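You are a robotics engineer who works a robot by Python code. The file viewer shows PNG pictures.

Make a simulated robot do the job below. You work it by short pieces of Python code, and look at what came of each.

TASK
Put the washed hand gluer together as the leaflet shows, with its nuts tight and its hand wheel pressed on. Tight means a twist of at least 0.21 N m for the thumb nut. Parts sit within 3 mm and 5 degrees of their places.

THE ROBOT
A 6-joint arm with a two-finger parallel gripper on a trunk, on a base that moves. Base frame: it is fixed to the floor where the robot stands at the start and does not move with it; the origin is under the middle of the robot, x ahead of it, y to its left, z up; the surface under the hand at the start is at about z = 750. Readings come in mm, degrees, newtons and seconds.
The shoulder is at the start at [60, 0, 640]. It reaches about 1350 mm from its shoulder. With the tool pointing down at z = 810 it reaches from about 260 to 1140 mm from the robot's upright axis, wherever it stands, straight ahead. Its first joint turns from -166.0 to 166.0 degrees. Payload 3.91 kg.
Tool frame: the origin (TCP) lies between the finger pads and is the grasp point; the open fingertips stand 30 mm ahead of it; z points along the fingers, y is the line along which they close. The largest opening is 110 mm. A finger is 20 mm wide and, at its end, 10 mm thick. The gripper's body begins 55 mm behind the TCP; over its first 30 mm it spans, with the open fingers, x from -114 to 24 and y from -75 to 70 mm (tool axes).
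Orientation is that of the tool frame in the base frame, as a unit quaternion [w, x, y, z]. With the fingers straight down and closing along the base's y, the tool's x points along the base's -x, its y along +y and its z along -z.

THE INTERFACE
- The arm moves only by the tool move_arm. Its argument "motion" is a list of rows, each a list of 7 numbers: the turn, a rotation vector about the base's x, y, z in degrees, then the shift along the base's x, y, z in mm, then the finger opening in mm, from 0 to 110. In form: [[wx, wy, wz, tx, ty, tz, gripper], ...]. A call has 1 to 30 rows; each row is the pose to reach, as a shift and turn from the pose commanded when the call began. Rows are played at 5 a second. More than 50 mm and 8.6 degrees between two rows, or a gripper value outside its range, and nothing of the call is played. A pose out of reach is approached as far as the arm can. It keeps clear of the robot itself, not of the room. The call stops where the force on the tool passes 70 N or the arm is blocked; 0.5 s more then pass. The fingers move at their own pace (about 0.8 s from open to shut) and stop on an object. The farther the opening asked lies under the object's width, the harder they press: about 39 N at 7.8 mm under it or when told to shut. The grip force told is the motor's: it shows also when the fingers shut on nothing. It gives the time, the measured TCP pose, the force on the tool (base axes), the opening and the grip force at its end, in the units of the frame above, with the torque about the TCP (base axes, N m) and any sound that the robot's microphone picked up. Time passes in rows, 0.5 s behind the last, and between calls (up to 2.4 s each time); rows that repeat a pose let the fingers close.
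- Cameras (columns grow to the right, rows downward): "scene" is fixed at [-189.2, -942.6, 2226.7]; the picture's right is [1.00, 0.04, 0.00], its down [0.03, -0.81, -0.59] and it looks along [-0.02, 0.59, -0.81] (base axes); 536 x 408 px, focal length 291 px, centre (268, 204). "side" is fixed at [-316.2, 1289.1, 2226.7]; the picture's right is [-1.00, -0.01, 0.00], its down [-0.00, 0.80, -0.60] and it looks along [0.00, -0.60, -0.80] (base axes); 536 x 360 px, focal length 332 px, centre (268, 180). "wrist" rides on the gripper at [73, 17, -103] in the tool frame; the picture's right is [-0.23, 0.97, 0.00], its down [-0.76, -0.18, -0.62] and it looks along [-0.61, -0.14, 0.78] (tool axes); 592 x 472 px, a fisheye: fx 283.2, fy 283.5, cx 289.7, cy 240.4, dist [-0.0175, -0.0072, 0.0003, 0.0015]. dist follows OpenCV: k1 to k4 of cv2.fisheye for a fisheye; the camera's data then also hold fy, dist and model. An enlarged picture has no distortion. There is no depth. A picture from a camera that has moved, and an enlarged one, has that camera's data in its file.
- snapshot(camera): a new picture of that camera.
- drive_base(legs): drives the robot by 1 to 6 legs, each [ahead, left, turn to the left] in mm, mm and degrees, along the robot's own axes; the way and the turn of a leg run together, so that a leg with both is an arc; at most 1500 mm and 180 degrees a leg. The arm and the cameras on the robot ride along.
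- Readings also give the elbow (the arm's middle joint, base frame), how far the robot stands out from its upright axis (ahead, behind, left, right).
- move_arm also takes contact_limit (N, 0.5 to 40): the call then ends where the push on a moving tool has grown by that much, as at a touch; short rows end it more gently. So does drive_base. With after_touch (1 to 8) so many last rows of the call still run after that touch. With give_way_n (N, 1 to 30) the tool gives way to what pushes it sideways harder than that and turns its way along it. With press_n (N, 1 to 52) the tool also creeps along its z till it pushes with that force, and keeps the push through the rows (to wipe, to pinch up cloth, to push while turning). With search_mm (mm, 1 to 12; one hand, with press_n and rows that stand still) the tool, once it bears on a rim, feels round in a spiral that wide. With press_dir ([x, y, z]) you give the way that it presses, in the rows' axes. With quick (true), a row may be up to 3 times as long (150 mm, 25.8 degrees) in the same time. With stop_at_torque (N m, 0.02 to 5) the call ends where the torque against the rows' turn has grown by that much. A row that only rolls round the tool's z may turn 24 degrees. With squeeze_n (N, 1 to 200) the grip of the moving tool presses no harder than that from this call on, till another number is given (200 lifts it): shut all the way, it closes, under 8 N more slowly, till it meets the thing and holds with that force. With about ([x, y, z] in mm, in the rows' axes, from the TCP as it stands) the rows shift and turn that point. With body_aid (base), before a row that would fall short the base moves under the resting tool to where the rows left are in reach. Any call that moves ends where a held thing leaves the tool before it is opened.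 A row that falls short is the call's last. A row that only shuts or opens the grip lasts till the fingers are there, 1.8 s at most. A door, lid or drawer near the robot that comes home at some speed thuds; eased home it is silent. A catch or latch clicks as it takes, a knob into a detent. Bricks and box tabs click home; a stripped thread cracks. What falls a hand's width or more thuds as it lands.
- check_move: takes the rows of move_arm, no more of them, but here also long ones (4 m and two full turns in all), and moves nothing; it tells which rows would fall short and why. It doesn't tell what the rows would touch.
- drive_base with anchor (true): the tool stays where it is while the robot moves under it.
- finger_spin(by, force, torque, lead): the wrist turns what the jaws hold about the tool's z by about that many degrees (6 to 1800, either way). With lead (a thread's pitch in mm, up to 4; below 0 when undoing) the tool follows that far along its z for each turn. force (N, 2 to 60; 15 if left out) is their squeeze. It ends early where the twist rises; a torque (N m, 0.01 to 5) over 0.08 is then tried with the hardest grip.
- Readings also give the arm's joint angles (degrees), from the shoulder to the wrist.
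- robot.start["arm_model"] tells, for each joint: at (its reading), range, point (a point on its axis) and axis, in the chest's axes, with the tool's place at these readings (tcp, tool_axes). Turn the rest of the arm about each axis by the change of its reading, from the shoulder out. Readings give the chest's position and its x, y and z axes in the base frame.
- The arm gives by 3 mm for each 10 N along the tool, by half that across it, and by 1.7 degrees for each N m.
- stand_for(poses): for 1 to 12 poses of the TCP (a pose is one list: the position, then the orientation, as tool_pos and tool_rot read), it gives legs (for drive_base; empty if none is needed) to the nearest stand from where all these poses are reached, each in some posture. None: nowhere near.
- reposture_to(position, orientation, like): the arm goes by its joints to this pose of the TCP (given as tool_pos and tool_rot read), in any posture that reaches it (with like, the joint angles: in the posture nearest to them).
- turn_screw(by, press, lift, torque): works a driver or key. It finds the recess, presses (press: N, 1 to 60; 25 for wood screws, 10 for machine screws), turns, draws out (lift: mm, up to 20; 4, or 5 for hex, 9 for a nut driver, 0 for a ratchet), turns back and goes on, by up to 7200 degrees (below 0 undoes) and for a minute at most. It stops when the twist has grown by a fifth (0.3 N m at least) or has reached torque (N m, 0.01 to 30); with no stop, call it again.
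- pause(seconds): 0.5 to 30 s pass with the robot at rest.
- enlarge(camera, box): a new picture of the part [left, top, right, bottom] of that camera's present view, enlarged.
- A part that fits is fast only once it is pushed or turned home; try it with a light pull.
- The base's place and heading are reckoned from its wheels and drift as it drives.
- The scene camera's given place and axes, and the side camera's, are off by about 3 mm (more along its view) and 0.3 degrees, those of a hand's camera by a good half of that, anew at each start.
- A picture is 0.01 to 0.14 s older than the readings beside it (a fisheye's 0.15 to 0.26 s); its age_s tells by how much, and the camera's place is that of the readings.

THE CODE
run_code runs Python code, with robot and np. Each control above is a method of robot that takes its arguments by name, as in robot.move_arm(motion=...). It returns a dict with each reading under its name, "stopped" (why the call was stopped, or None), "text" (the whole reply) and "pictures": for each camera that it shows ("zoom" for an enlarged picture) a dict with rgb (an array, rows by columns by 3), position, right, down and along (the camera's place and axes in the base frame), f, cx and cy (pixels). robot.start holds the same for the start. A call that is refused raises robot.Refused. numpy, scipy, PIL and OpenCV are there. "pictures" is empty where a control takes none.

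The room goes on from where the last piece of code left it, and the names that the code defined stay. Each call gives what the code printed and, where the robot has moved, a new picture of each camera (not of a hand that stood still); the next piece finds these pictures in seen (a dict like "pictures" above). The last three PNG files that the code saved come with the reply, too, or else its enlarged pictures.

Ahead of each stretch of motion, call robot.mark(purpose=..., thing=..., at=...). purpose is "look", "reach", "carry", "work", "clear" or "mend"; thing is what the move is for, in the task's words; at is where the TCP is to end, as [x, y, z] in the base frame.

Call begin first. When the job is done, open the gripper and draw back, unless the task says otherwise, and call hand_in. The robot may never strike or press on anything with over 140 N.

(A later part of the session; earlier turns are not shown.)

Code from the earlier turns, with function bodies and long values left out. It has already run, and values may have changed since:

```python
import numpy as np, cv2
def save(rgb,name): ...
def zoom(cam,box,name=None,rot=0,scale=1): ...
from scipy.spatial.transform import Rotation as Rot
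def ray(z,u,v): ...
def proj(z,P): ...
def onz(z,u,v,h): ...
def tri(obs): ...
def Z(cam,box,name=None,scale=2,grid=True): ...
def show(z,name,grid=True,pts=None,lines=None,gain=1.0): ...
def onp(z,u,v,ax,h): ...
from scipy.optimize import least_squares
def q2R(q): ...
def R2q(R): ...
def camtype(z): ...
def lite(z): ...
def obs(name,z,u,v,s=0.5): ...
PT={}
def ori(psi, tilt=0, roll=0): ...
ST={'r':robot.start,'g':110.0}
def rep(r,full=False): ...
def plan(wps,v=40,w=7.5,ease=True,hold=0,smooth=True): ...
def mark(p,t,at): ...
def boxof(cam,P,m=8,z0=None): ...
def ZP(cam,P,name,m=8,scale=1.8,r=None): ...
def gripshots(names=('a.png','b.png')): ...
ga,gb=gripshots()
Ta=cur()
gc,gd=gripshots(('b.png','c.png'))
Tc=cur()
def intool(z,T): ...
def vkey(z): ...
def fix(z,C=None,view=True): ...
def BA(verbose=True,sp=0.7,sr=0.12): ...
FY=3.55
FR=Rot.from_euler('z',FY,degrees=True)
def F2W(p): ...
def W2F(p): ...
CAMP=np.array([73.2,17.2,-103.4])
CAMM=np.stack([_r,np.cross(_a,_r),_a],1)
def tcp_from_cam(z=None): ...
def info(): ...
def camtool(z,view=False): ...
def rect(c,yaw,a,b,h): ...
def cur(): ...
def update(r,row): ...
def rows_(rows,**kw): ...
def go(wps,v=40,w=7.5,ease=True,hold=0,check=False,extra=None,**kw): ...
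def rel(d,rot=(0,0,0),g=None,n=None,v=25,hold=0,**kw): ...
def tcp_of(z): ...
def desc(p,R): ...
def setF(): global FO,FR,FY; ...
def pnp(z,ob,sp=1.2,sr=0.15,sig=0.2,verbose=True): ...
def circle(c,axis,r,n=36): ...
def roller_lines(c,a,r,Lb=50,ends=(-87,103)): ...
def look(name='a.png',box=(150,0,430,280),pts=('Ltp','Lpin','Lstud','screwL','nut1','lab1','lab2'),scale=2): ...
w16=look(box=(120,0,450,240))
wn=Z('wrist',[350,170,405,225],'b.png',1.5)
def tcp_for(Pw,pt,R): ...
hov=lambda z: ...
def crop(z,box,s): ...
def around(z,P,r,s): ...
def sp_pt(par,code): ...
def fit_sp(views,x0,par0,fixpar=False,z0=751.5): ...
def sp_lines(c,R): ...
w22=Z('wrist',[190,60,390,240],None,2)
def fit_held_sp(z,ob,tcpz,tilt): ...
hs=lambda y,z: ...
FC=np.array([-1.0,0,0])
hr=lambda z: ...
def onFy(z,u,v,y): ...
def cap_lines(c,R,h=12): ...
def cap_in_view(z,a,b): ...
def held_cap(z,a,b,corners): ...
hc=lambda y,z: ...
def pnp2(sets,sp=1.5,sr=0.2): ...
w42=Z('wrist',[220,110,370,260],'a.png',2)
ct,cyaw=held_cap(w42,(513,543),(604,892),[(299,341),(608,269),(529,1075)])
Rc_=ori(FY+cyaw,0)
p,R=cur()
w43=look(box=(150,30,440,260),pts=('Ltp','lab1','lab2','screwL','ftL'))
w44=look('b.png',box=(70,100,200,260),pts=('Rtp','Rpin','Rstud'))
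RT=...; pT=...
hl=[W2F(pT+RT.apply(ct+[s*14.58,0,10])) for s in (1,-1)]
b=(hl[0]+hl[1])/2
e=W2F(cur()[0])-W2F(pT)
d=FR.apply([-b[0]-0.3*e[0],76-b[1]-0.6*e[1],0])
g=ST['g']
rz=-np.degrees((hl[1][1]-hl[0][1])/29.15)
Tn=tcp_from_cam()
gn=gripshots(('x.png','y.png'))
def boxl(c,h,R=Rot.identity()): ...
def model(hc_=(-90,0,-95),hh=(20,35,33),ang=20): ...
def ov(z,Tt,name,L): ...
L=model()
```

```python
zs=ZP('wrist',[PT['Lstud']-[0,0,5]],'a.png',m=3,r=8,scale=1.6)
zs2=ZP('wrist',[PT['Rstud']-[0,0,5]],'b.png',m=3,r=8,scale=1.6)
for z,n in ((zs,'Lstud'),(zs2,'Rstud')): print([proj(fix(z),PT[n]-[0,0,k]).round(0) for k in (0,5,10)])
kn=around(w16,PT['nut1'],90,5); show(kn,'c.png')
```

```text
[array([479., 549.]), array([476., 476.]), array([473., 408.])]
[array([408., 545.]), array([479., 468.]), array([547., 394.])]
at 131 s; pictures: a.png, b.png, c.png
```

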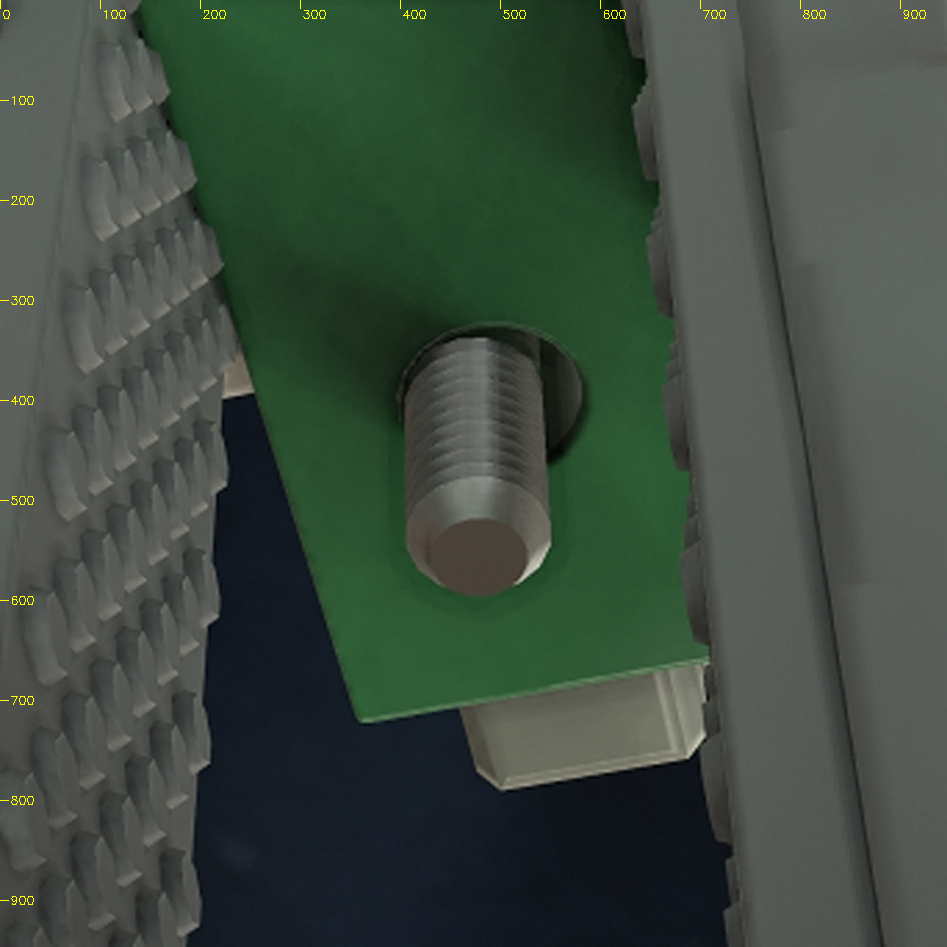

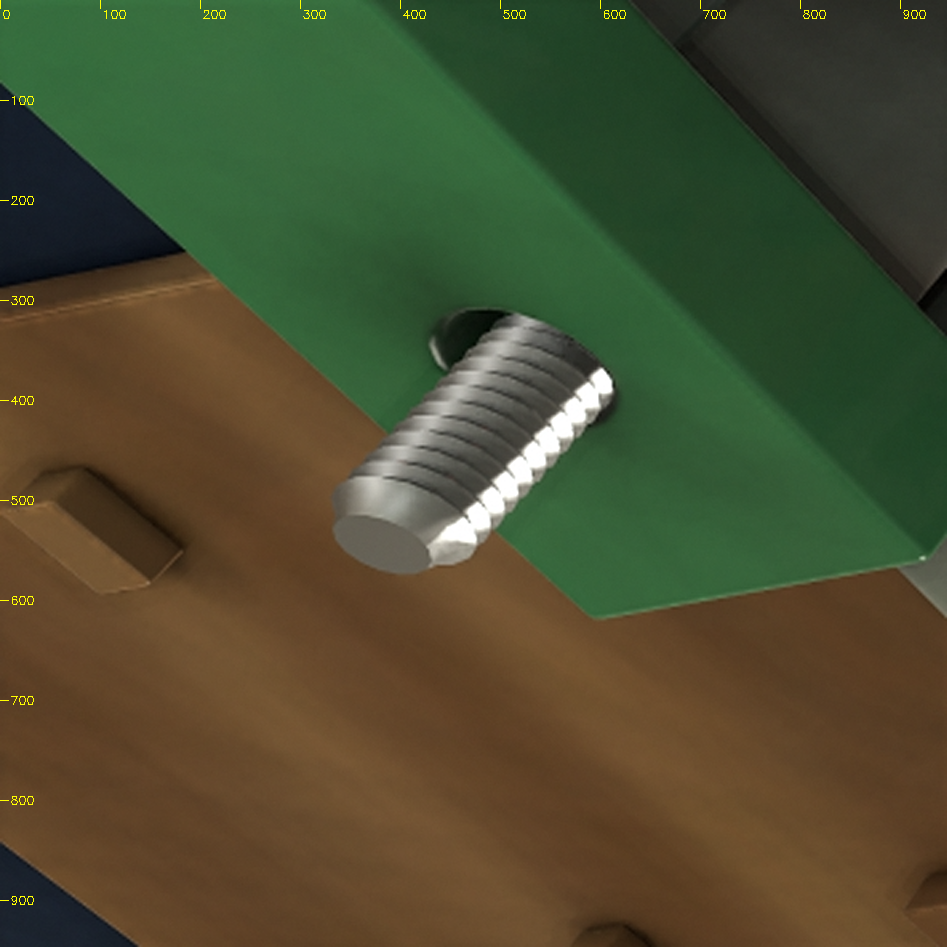

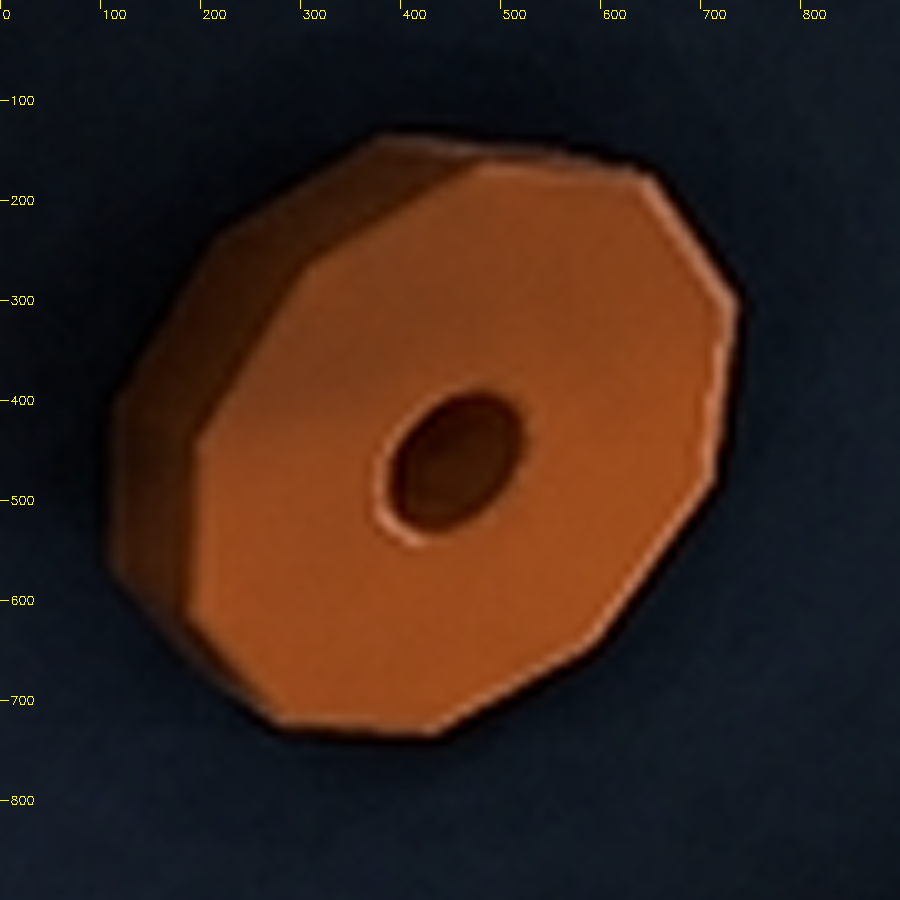

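```python
def nutfit(z,vs,h):
    W=fix(z); P=np.array([onz(W,u,v,h) for u,v in vs]); c=P.mean(0); d=P-c
    a=np.arctan2(d[:,1],d[:,0]); ph=np.degrees(np.angle(np.exp(10j*a).mean())/10)
    print('centre',c,'R',np.hypot(d[:,0],d[:,1]).round(1),'vertex angle',ph); return c,ph
c,ph1=nutfit(kn,[(480,165),(650,178),(738,305),(712,487),(598,640),(435,738),(275,728),(190,612),(198,440),(310,265)],764.5)
c,ph2=nutfit(wn,[(424,377),(553,373),(632,427),(633,517),(562,602),(446,655),(327,659),(246,608),(242,526),(305,435)],765.5)
W=fix(wn)
for h in (750,752,754): print(h,onz(W,378,258,h),onz(W,424,377,765.5),onz(W,507,257,h),onz(W,553,373,765.5))
print('hole',np.linalg.norm(onz(W,385,530,765.5)-onz(W,482,510,765.5)))
```

```text
centre [718.93 -13.44 764.5 ] R [13.9 13.9 13.9 14.1 13.9 14.2 14.2 13.9 14.1 14.1] vertex angle -13.231531741210098
centre [882.46   6.87 765.5 ] R [13.6 13.7 13.9 13.9 13.8 13.7 13.9 14.  13.6 13.7] vertex angle 7.983211568674611
750 [871.59   5.82 750.  ] [869.03   4.86 765.5 ] [873.28  14.82 750.  ] [870.39  13.38 765.5 ]
752 [869.88   5.21 752.  ] [869.03   4.86 765.5 ] [871.56  14.11 752.  ] [870.39  13.38 765.5 ]
754 [868.18   4.59 754.  ] [869.03   4.86 765.5 ] [869.83  13.39 754.  ] [870.39  13.38 765.5 ]
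hole 6.565092639082404
at 131 s; pictures: none, as the robot has not moved
```

```python
mark('clear','green cap 2',[617,42,928])
rows_([[0,0,0,0,0,0,30],[0,0,0,0,0,0,30],[0,0,0,0,0,14,30],[0,0,0,3,0,31,32]])
wb=look('b.png',box=(170,40,420,260),pts=('Ltp','Lpin','Lstud'))
n1=np.array([719.0,-13.1,784.]); Rn=ori(22.8)
mark('reach','thumb nut 1',n1)
go([((690,2,925),ori(16),40),(n1+[-3,1,105],Rn,42),(n1+[0,0,60],None,42),(n1+[0,0,24],None,42)],v=[30,25,25,15])
w46=Z('wrist',[220,100,370,250],'a.png',2)
```

```text
stop: None | t 132.4 pos [619.6  42.9 927.2] z [ 0.  0. -1.] psi 3.9 F [-0.5, 0.1, -0.5] T [-0.02, -0.01, 0.02] gap 31.9 gf 0.1 J [ -4.  -3.   0. 108.   0.  74.   0.]
    ["joints allow a turn about the tool's z of: [170.0, -170.0]"]
   meas-est [ 0.6  0.4 -0.1] [-0.04  0.13  0.04]
   est [620.   42.3 927.4] F [  2.   76.6 927.4]
{'Ltp': (477, 348), 'Lpin': (536, 682), 'Lstud': (576, 877)}
stop: None | t 134.9 pos [719.3 -14.3 808.4] z [-0. -0. -1.] psi 22.4 F [0.2, 0.3, 0.9] T [-0.01, 0.01, 0.0] gap 42.0 gf 0.1 J [  1.  10.   0. 107.  -0.  64. -24.]
    ["joints allow a turn about the tool's z of: [190.0, -140.0]"]
   meas-est [ 1.1 -1.5  0.3] [-0.03  0.19 -0.43]
   est [719.4 -13.6 808.1] F [ 97.8  14.7 808.1]
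at 135 s; pictures: scene, wrist, side, b.png, a.png
```

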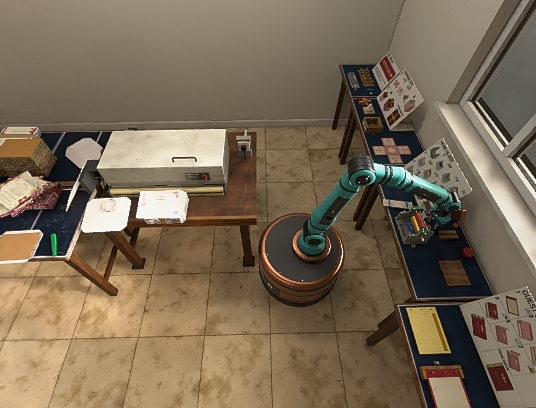

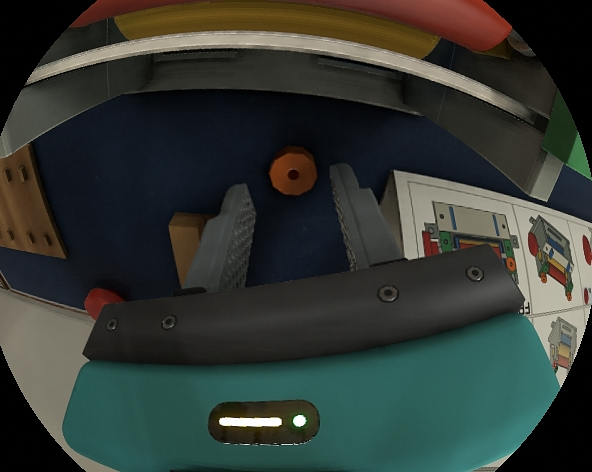

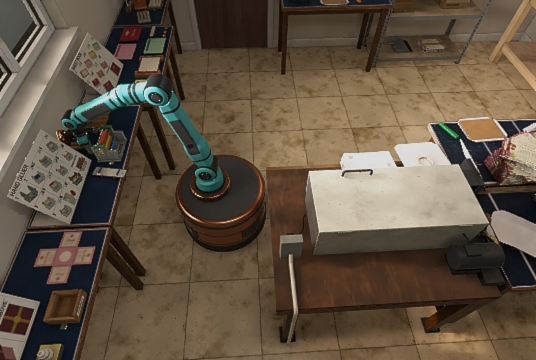

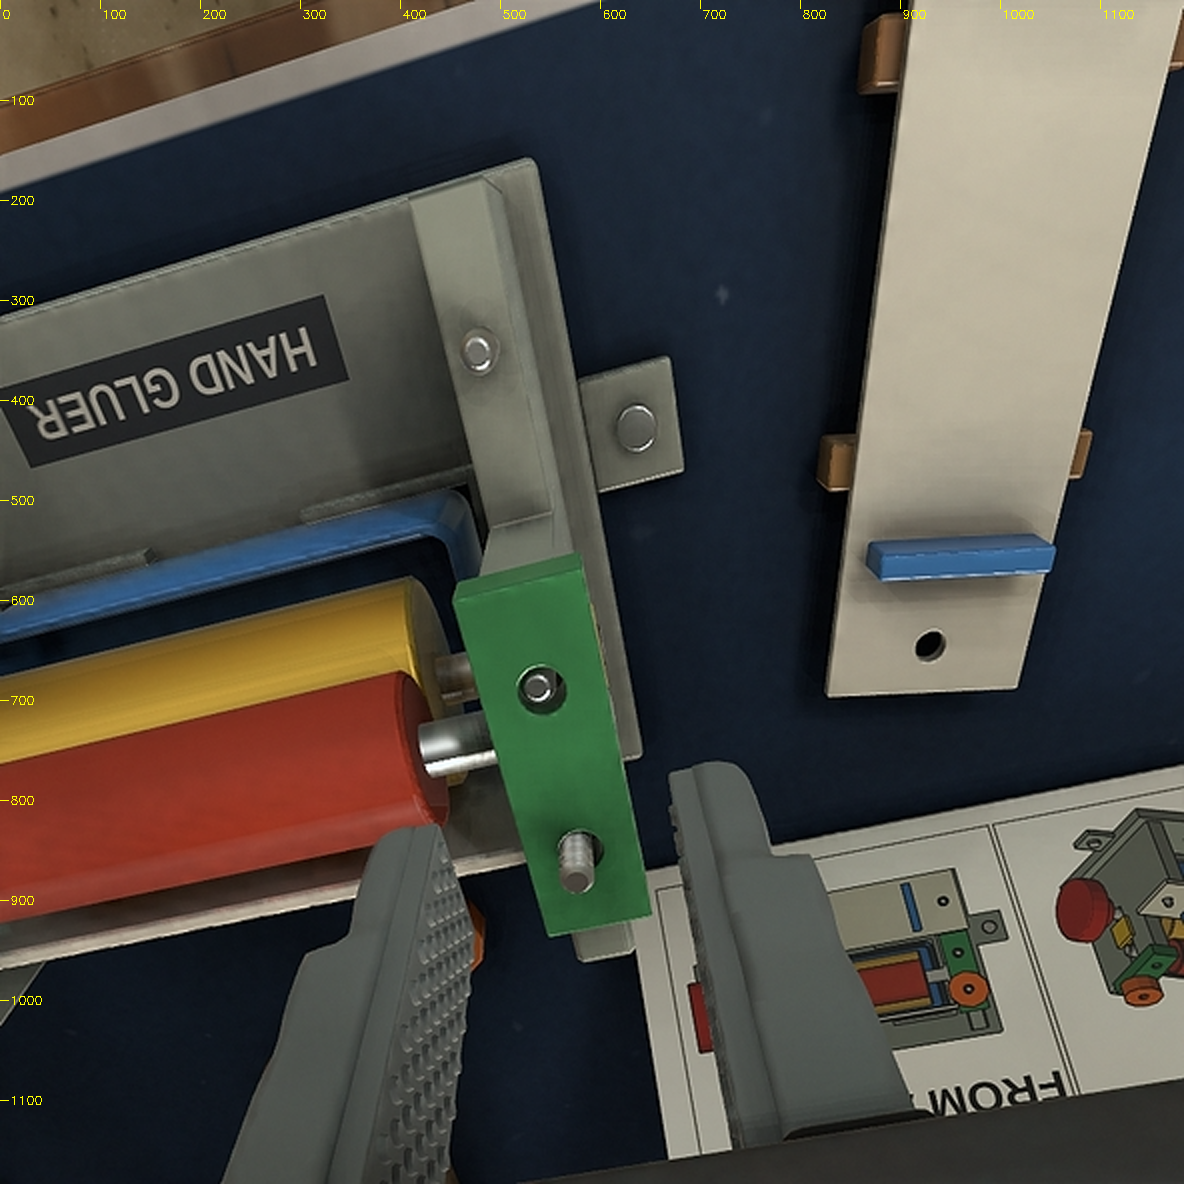

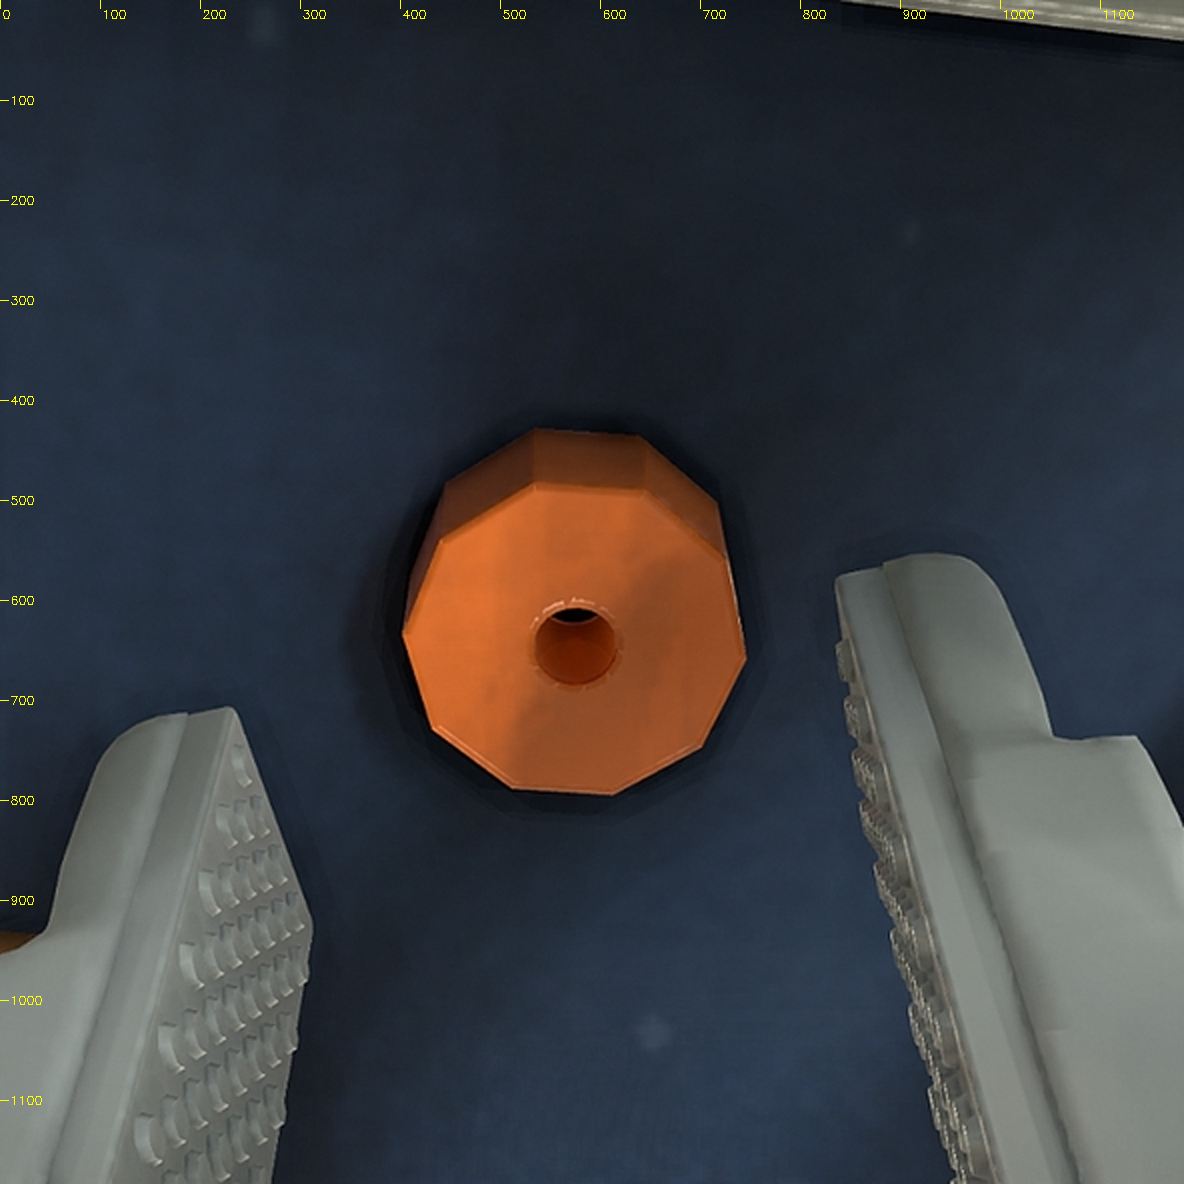

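```python
def nut_in_tool(z,vs,R=13.95):
    C=camtool(z)
    def f(h):
        P=np.array([onz(C,u,v,h) for u,v in vs]); c=P.mean(0); return P,c,np.hypot(*(P-c)[:,:2].T).mean()
    P,c,r=f(40.); h=C['position'][2]+(40-C['position'][2])*R/r; P,c,r=f(h); d=P-c
    ph=np.degrees(np.angle(np.exp(10j*np.arctan2(d[:,1],d[:,0])).mean())/10); print('nut top in tool',c,'vertex angle',ph); return c,ph
c,ph=nut_in_tool(w46,[(536,486),(643,490),(725,557),(746,658),(702,747),(613,795),(513,789),(432,727),(403,634),(441,542)])
C=camtool(w46); print([onz(C,u,v,30).round(1) for u,v in [(233,708),(312,925),(836,578)]], onz(C,536,429,c[2]+12),onz(C,536,486,c[2]))
pT,RT=tcp_of(w46); print(desc(pT,RT), pT+RT.apply(c))
```

```text
nut top in tool [ 0.32  1.9  46.69] vertex angle -0.8815970454676334
[array([  9.1, -22.1,  30. ]), array([-10.4, -22.2,  30. ]), array([ 9.1, 22.4, 30. ])] [14.14  1.83 58.69] [14.04  1.85 46.69]
W [720.9 -14.8 808.3] F [ 99.2  13.4 808.3] zF(deg) [-0.27 -0.01] psiF 18.81 [719.62 -13.2  761.57]
at 135 s; pictures: none, as the robot has not moved
```

```python
d=[-2.0,0.6,-23.8]
rows_([[0,0,.4,-1.4,.4,-11,40],[0,0,.8,*d,36],[0,0,.8,*d,35],[0,0,.8,*d,14],[0,0,.8,*d,14]],squeeze_n=20)
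w47=Z('wrist',[235,135,355,255],'a.png',2)
```

```text
stop: None | t 136.9 pos [715.5 -16.2 782.7] z [ 0. -0. -1.] psi 23.1 F [-0.5, 0.6, 1.3] T [0.03, -0.03, 0.02] gap 25.2 gf 16.8 J [  1.  10.   0. 109.   0.  61. -25.]
    ['mean force: [-0.15, 0.06, 0.16]', "joints allow a turn about the tool's z of: [190.0, -140.0]"]
   meas-est [-1.2 -3.7 -0.2] [-0.04 -0.25 -0.29]
   est [717.1 -13.9 784.3] F [ 95.4  14.6 784.3]
at 137 s; pictures: scene, wrist, side, a.png
```

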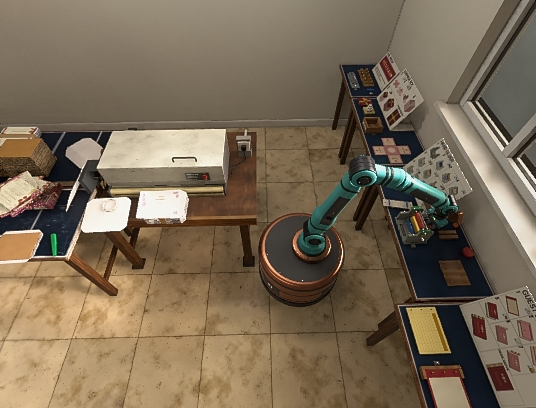

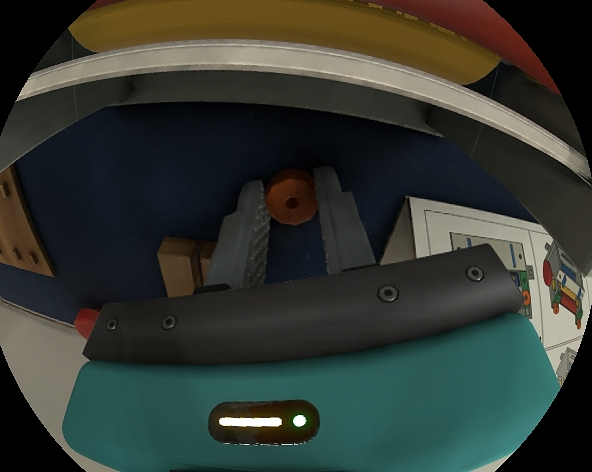

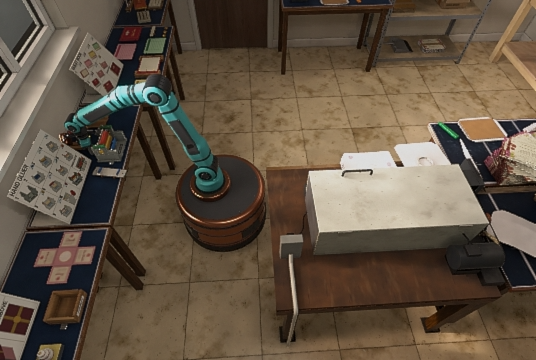

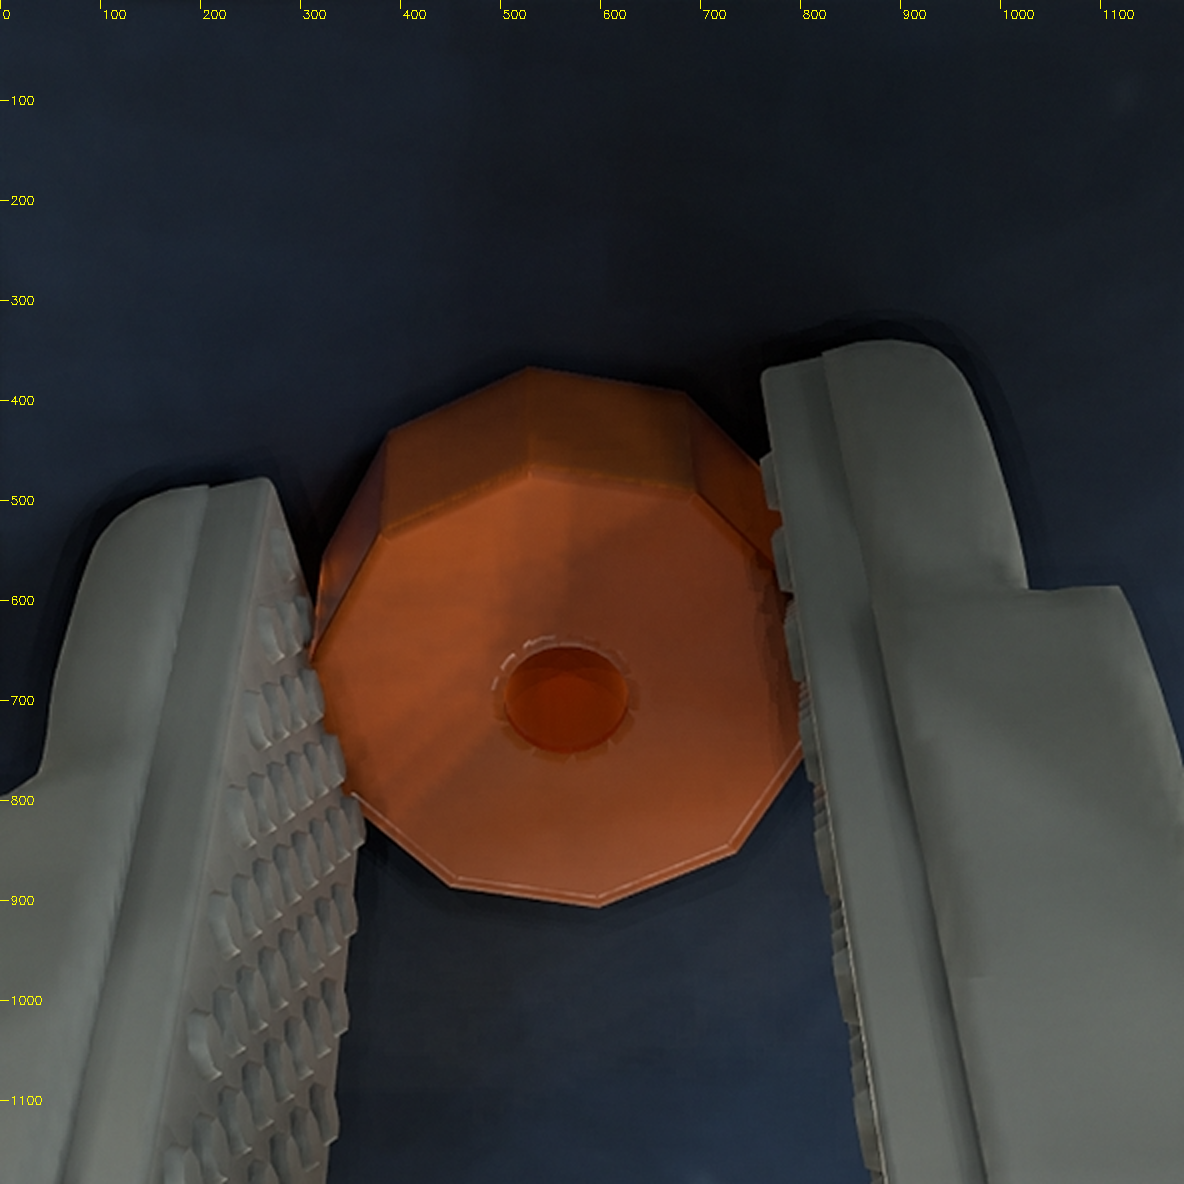

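```python
C=camtool(w47)
def held_nut(z,vs,ks,R=13.95):
    C=camtool(z)
    def f(x):
        e=[]
        for (u,v),k in zip(vs,ks):
            a=np.radians(x[3]+36*k); o,d=ray(C,u,v); e.append(np.cross(x[:3]+R*np.array([np.cos(a),np.sin(a),0])-o,d))
        return np.concatenate(e)
    r=least_squares(f,[0,0,22,0]); print('held nut top',r.x,r.cost); return r.x
vs=[(531,472),(695,493),(738,853),(600,907),(451,887),(312,660),(383,532)]; ks=[0,1,4,5,6,8,9]
x=held_nut(w47,vs,ks); x=held_nut(w47,vs,ks,13.7)
print([onz(C,u,v,30).round(1) for u,v in [(268,478),(762,372)]])
```

```text
held nut top [-2.67  0.47 20.2   5.04] 0.04919999530379802
held nut top [-1.36  0.74 18.01  5.04] 0.047452356051806706
[array([  9.2, -13.7,  30. ]), array([ 9.1, 14. , 30. ])]
at 137 s; pictures: none, as the robot has not moved
```

```python
nt=np.array([-2.3,0.55,31.6]); Rn=ori(23)
hn=lambda n,z: tcp_for([PT[n][0],PT[n][1],z],nt,Rn)
mark('carry','thumb nut 1',hn('Rstud',882))
p,R=cur()
go([(p+[0,0,60],None,None),(p+[-3,-5,130],Rn,None),(hn('Rstud',902)+[12,14,0],None,None),(hn('Rstud',897),None,None),(hn('Rstud',888),None,None)],v=[30,35,32,12,6])
w48=look(box=(180,30,480,260),pts=('Rtp','Rpin','Rstud','lab3','lab4','lab1','lab2','screwR'))
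sx=ZP('scene',[PT['Rstud']],'b.png',m=1,scale=2,r=50)
```

```text
stop: None | t 139.6 pos [ 639.6 -112.5  919.7] z [ 0.  0. -1.] psi 23.1 F [0.6, 0.3, -0.1] T [-0.01, 0.02, 0.02] gap 25.2 gf 16.9 J [ 11.   0.   0. 106.   0.  74. -34.]
    ["joints allow a turn about the tool's z of: [200.0, -130.0]"]
   meas-est [-0.1 -1.8  0.1] [ 0.03 -0.06  0.13]
   est [ 640.1 -111.1  919.6] F [ 12.6 -77.7 919.6]
{'Rtp': (440, 442), 'Rpin': (415, 712), 'Rstud': (397, 871), 'lab3': (545, 469), 'lab4': (559, 397), 'lab1': (834, 439), 'lab2': (806, 507), 'screwR': (325, 536)}
at 140 s; pictures: scene, wrist, side, a.png, b.png
```

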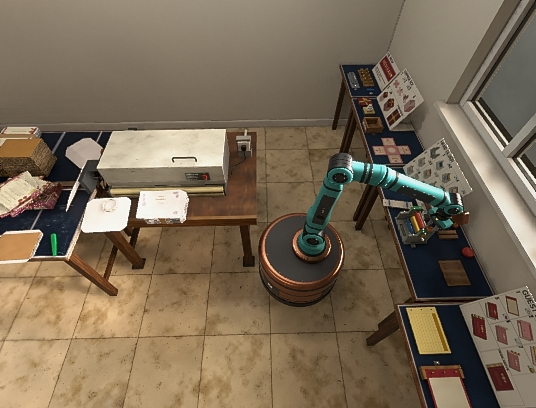

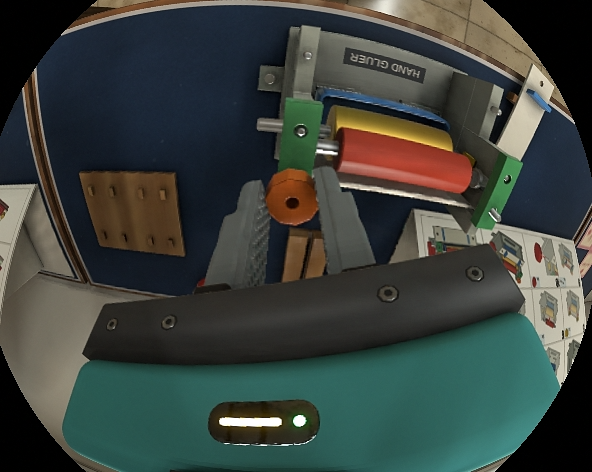

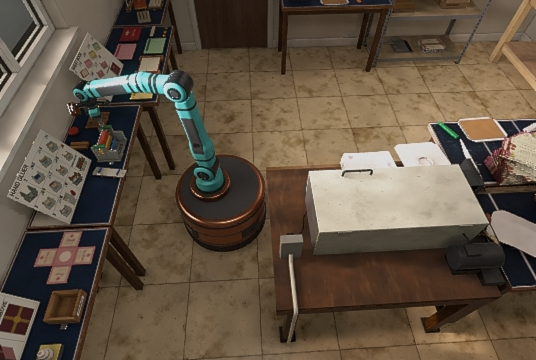

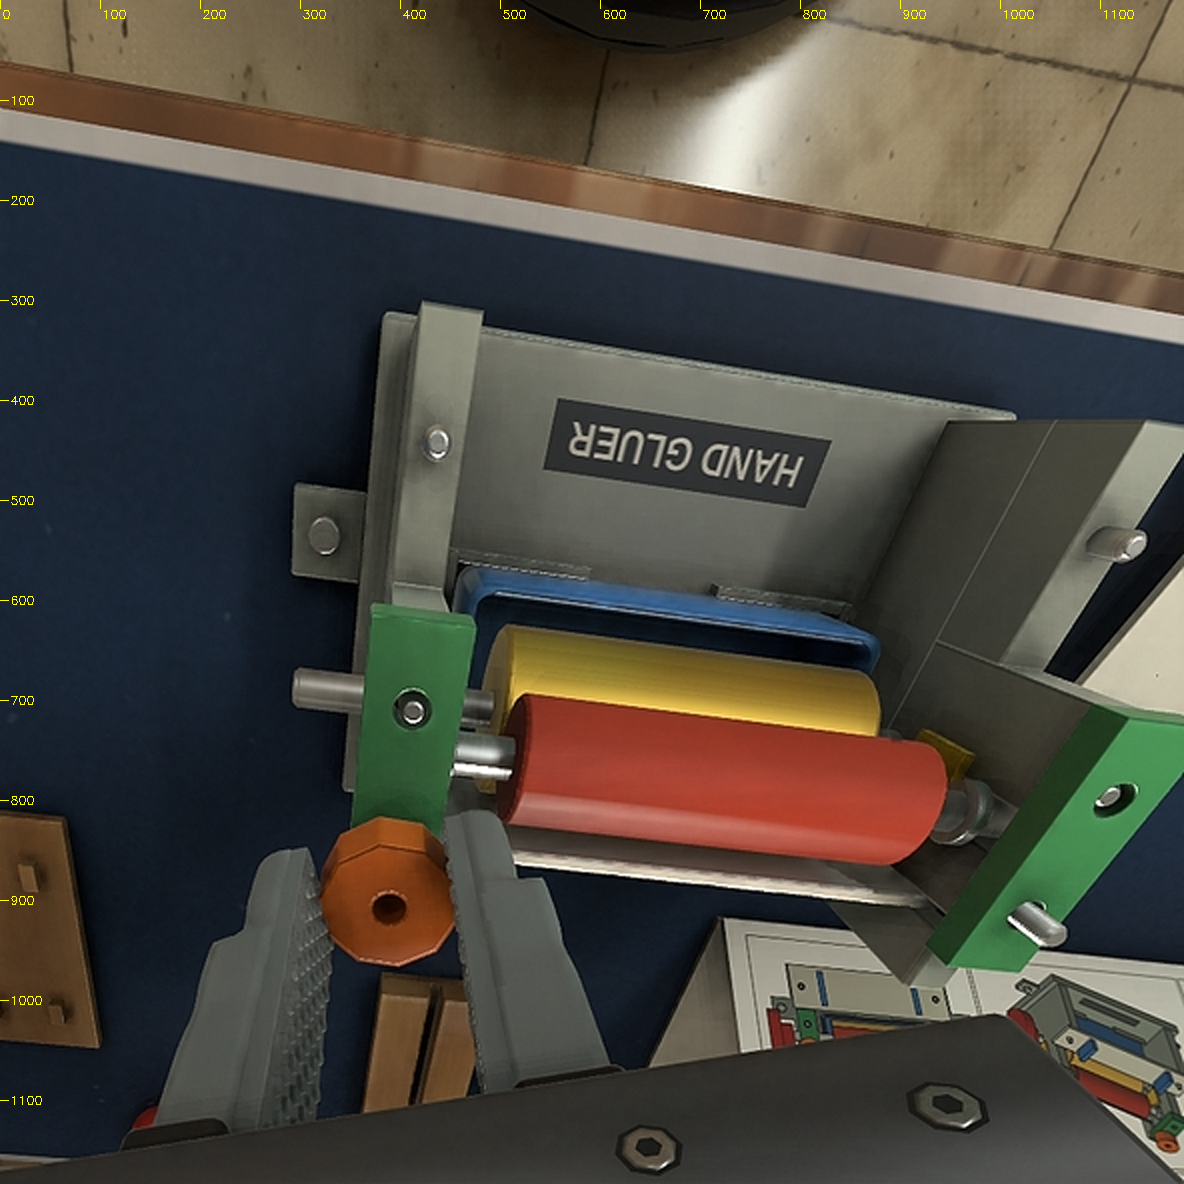

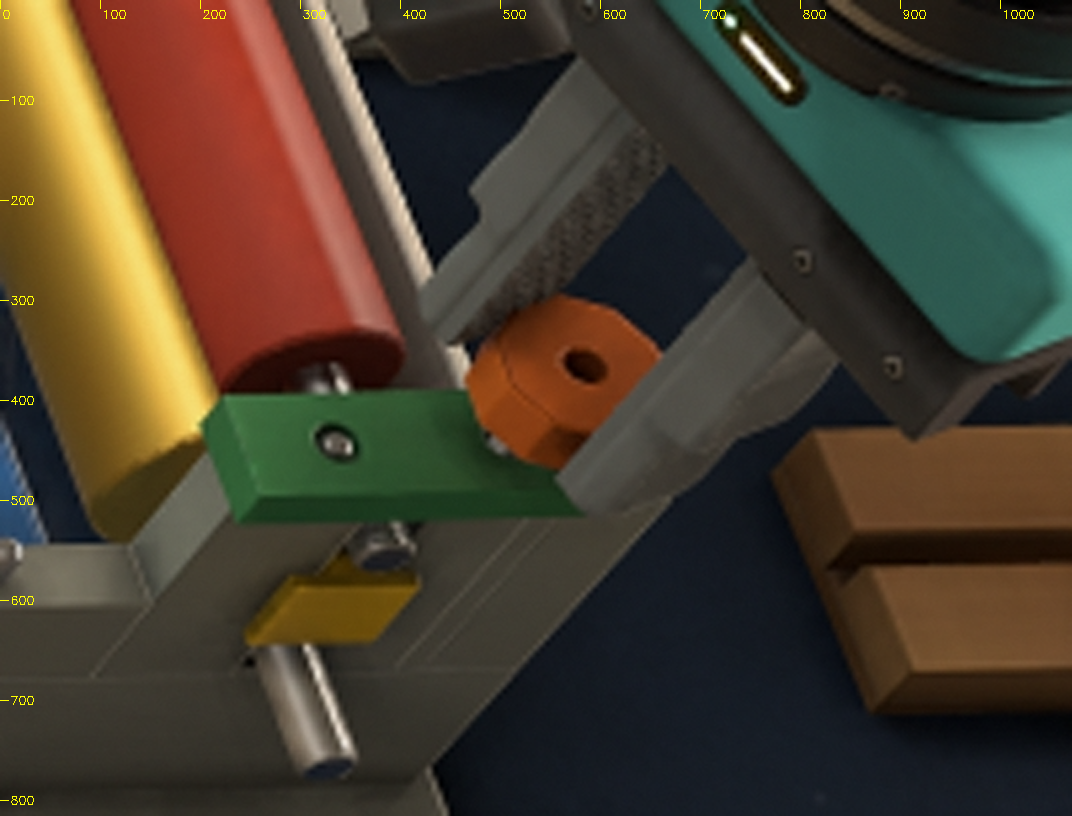

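```python
pT,RT=pnp2([(w48,{'Rtp':(437,443),'Rpin':(413,712),'lab3':(543,469),'lab4':(557,399),'lab1':(832,441),'lab2':(805,508),'screwR':(324,536),'Ltp':(1136,544),'Lpin':(1110,796),'Lstud':(1053,936)},0.2)])
print('nut bottom',W2F(pT+RT.apply(nt)),'stud',W2F(PT['Rstud']))
def local(z,uv,P):
    """shift a fixed camera so that a known point matches"""
    z=fix(z); o,d=ray(z,*uv); v=np.array(P)-o; z['position']=o+(v-d*(v@d)); return z
SX=local(sx,(338,443),PT['Rpin'])
P,e=tri([(SX,584,367),(fix(w48),389,908)]); print('hole top',W2F(P),e,'in tool',RT.inv().apply(P-pT),'est',W2F(cur()[0]))
```

```text
res/sig [0.9 0.8 0.6 0.5 0.9 2.  0.8 2.2 1.5 2.3] corr [ 0.74  0.53 -1.12 -0.02 -0.09 -0.08] 
   W [ 639.9 -112.   920.9] F [ 12.4 -78.6 920.9] zF(deg) [ 0.05 -0.08] psiF 19.65
nut bottom [ 14.41 -77.38 889.26] stud [ 14.62 -76.01 884.25]
hole top [ 15.59 -77.23 898.04] [0.45 0.45] in tool [-3.46  0.28 22.82] est [ 12.58 -77.66 919.61]
at 140 s; pictures: none, as the robot has not moved
```

```python
nt=np.array([-3.0,0.4,33.3])
d=FR.apply([-0.5,1.0,0]); g=ST['g']
r=rows_([[0,0,0,d[0],d[1],-k,g] for k in (0.5,1.5,2.5,3.5,4.5,5.5,6.5,7.5,8.5,9.5,10.5,11.5,12.5,13.5)],contact_limit=4)
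w49=look(box=(180,30,480,260),pts=('Rtp','Rpin','Rstud','lab3','lab4','lab1','lab2','screwR'))
sx=ZP('scene',[PT['Rstud']],'b.png',m=1,scale=2,r=50)
```

```text
stop: stopped in row 13: the force on the tool changed by as much as was asked; the commanded pose now lies on the row's line, as far along as the tool got | t 142.7 pos [ 639.8 -110.4  911. ] z [ 0. -0. -1.] psi 23.1 F [1.2, -1.8, 0.8] T [-0.03, -0.02, 0.01] gap 25.2 gf 16.9 J [ 11.   0.   0. 107.  -0.  73. -34.]
    ["joints allow a turn about the tool's z of: [200.0, -130.0]", "stopped in row 13: the force on the tool changed by as much as was asked; the commanded pose now lies on the row's line, as far along as the tool got"]
   est [ 639.4 -110.7  910.8] F [ 11.9 -77.2 910.8]
{'Rtp': (434, 450), 'Rpin': (408, 733), 'Rstud': (390, 897), 'lab3': (545, 475), 'lab4': (559, 402), 'lab1': (844, 445), 'lab2': (815, 514), 'screwR': (318, 545)}
at 143 s; pictures: scene, wrist, side, a.png, b.png
```

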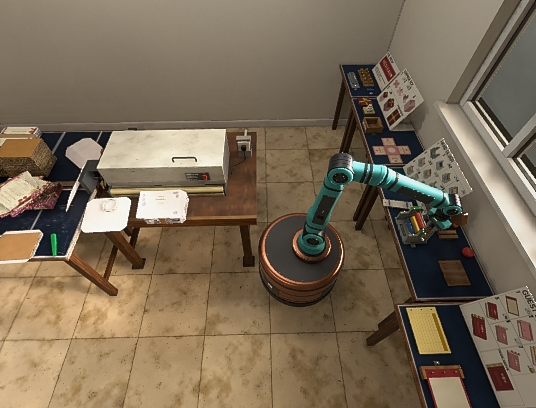

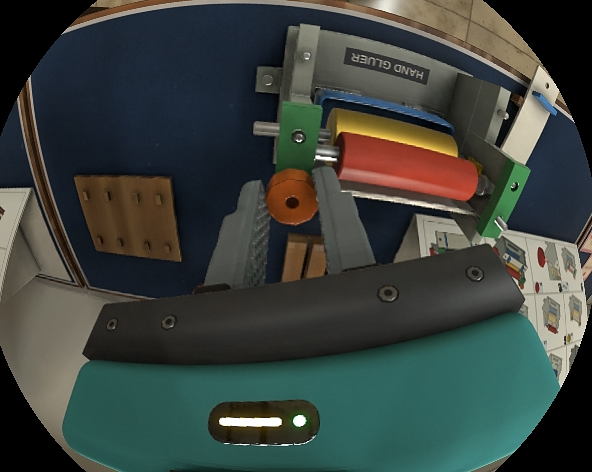

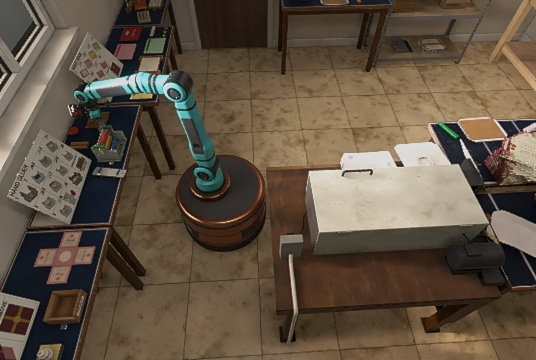

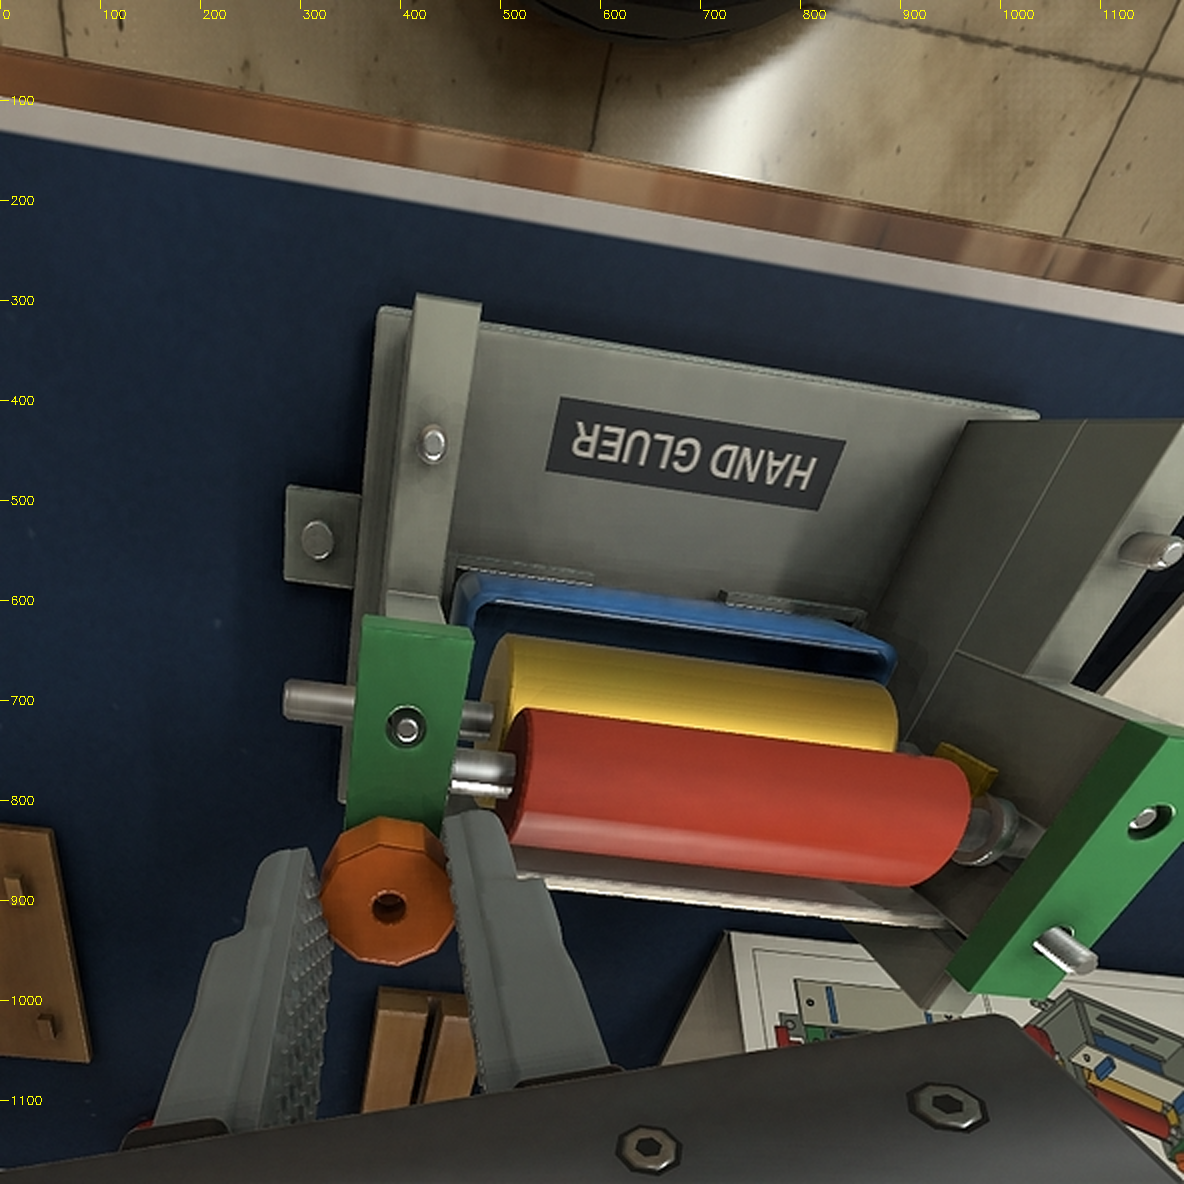

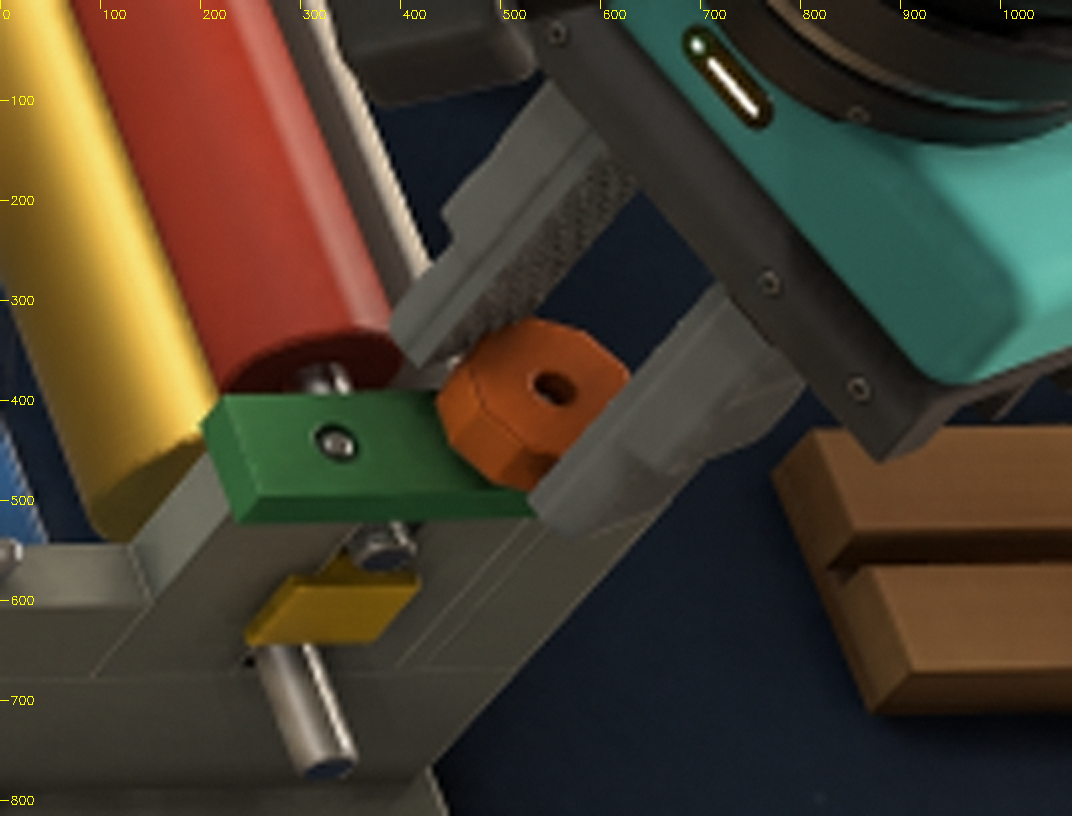

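```python
z=Z('wrist',(170,100,420,330),'a.png',2)
zs=ZP('scene',[PT['Rstud']],'b.png',m=20,scale=2)
print(FC, nt)
```

```text
[-1.  0.  0.] [-3.   0.4 33.3]
at 143 s; pictures: a.png, b.png
```

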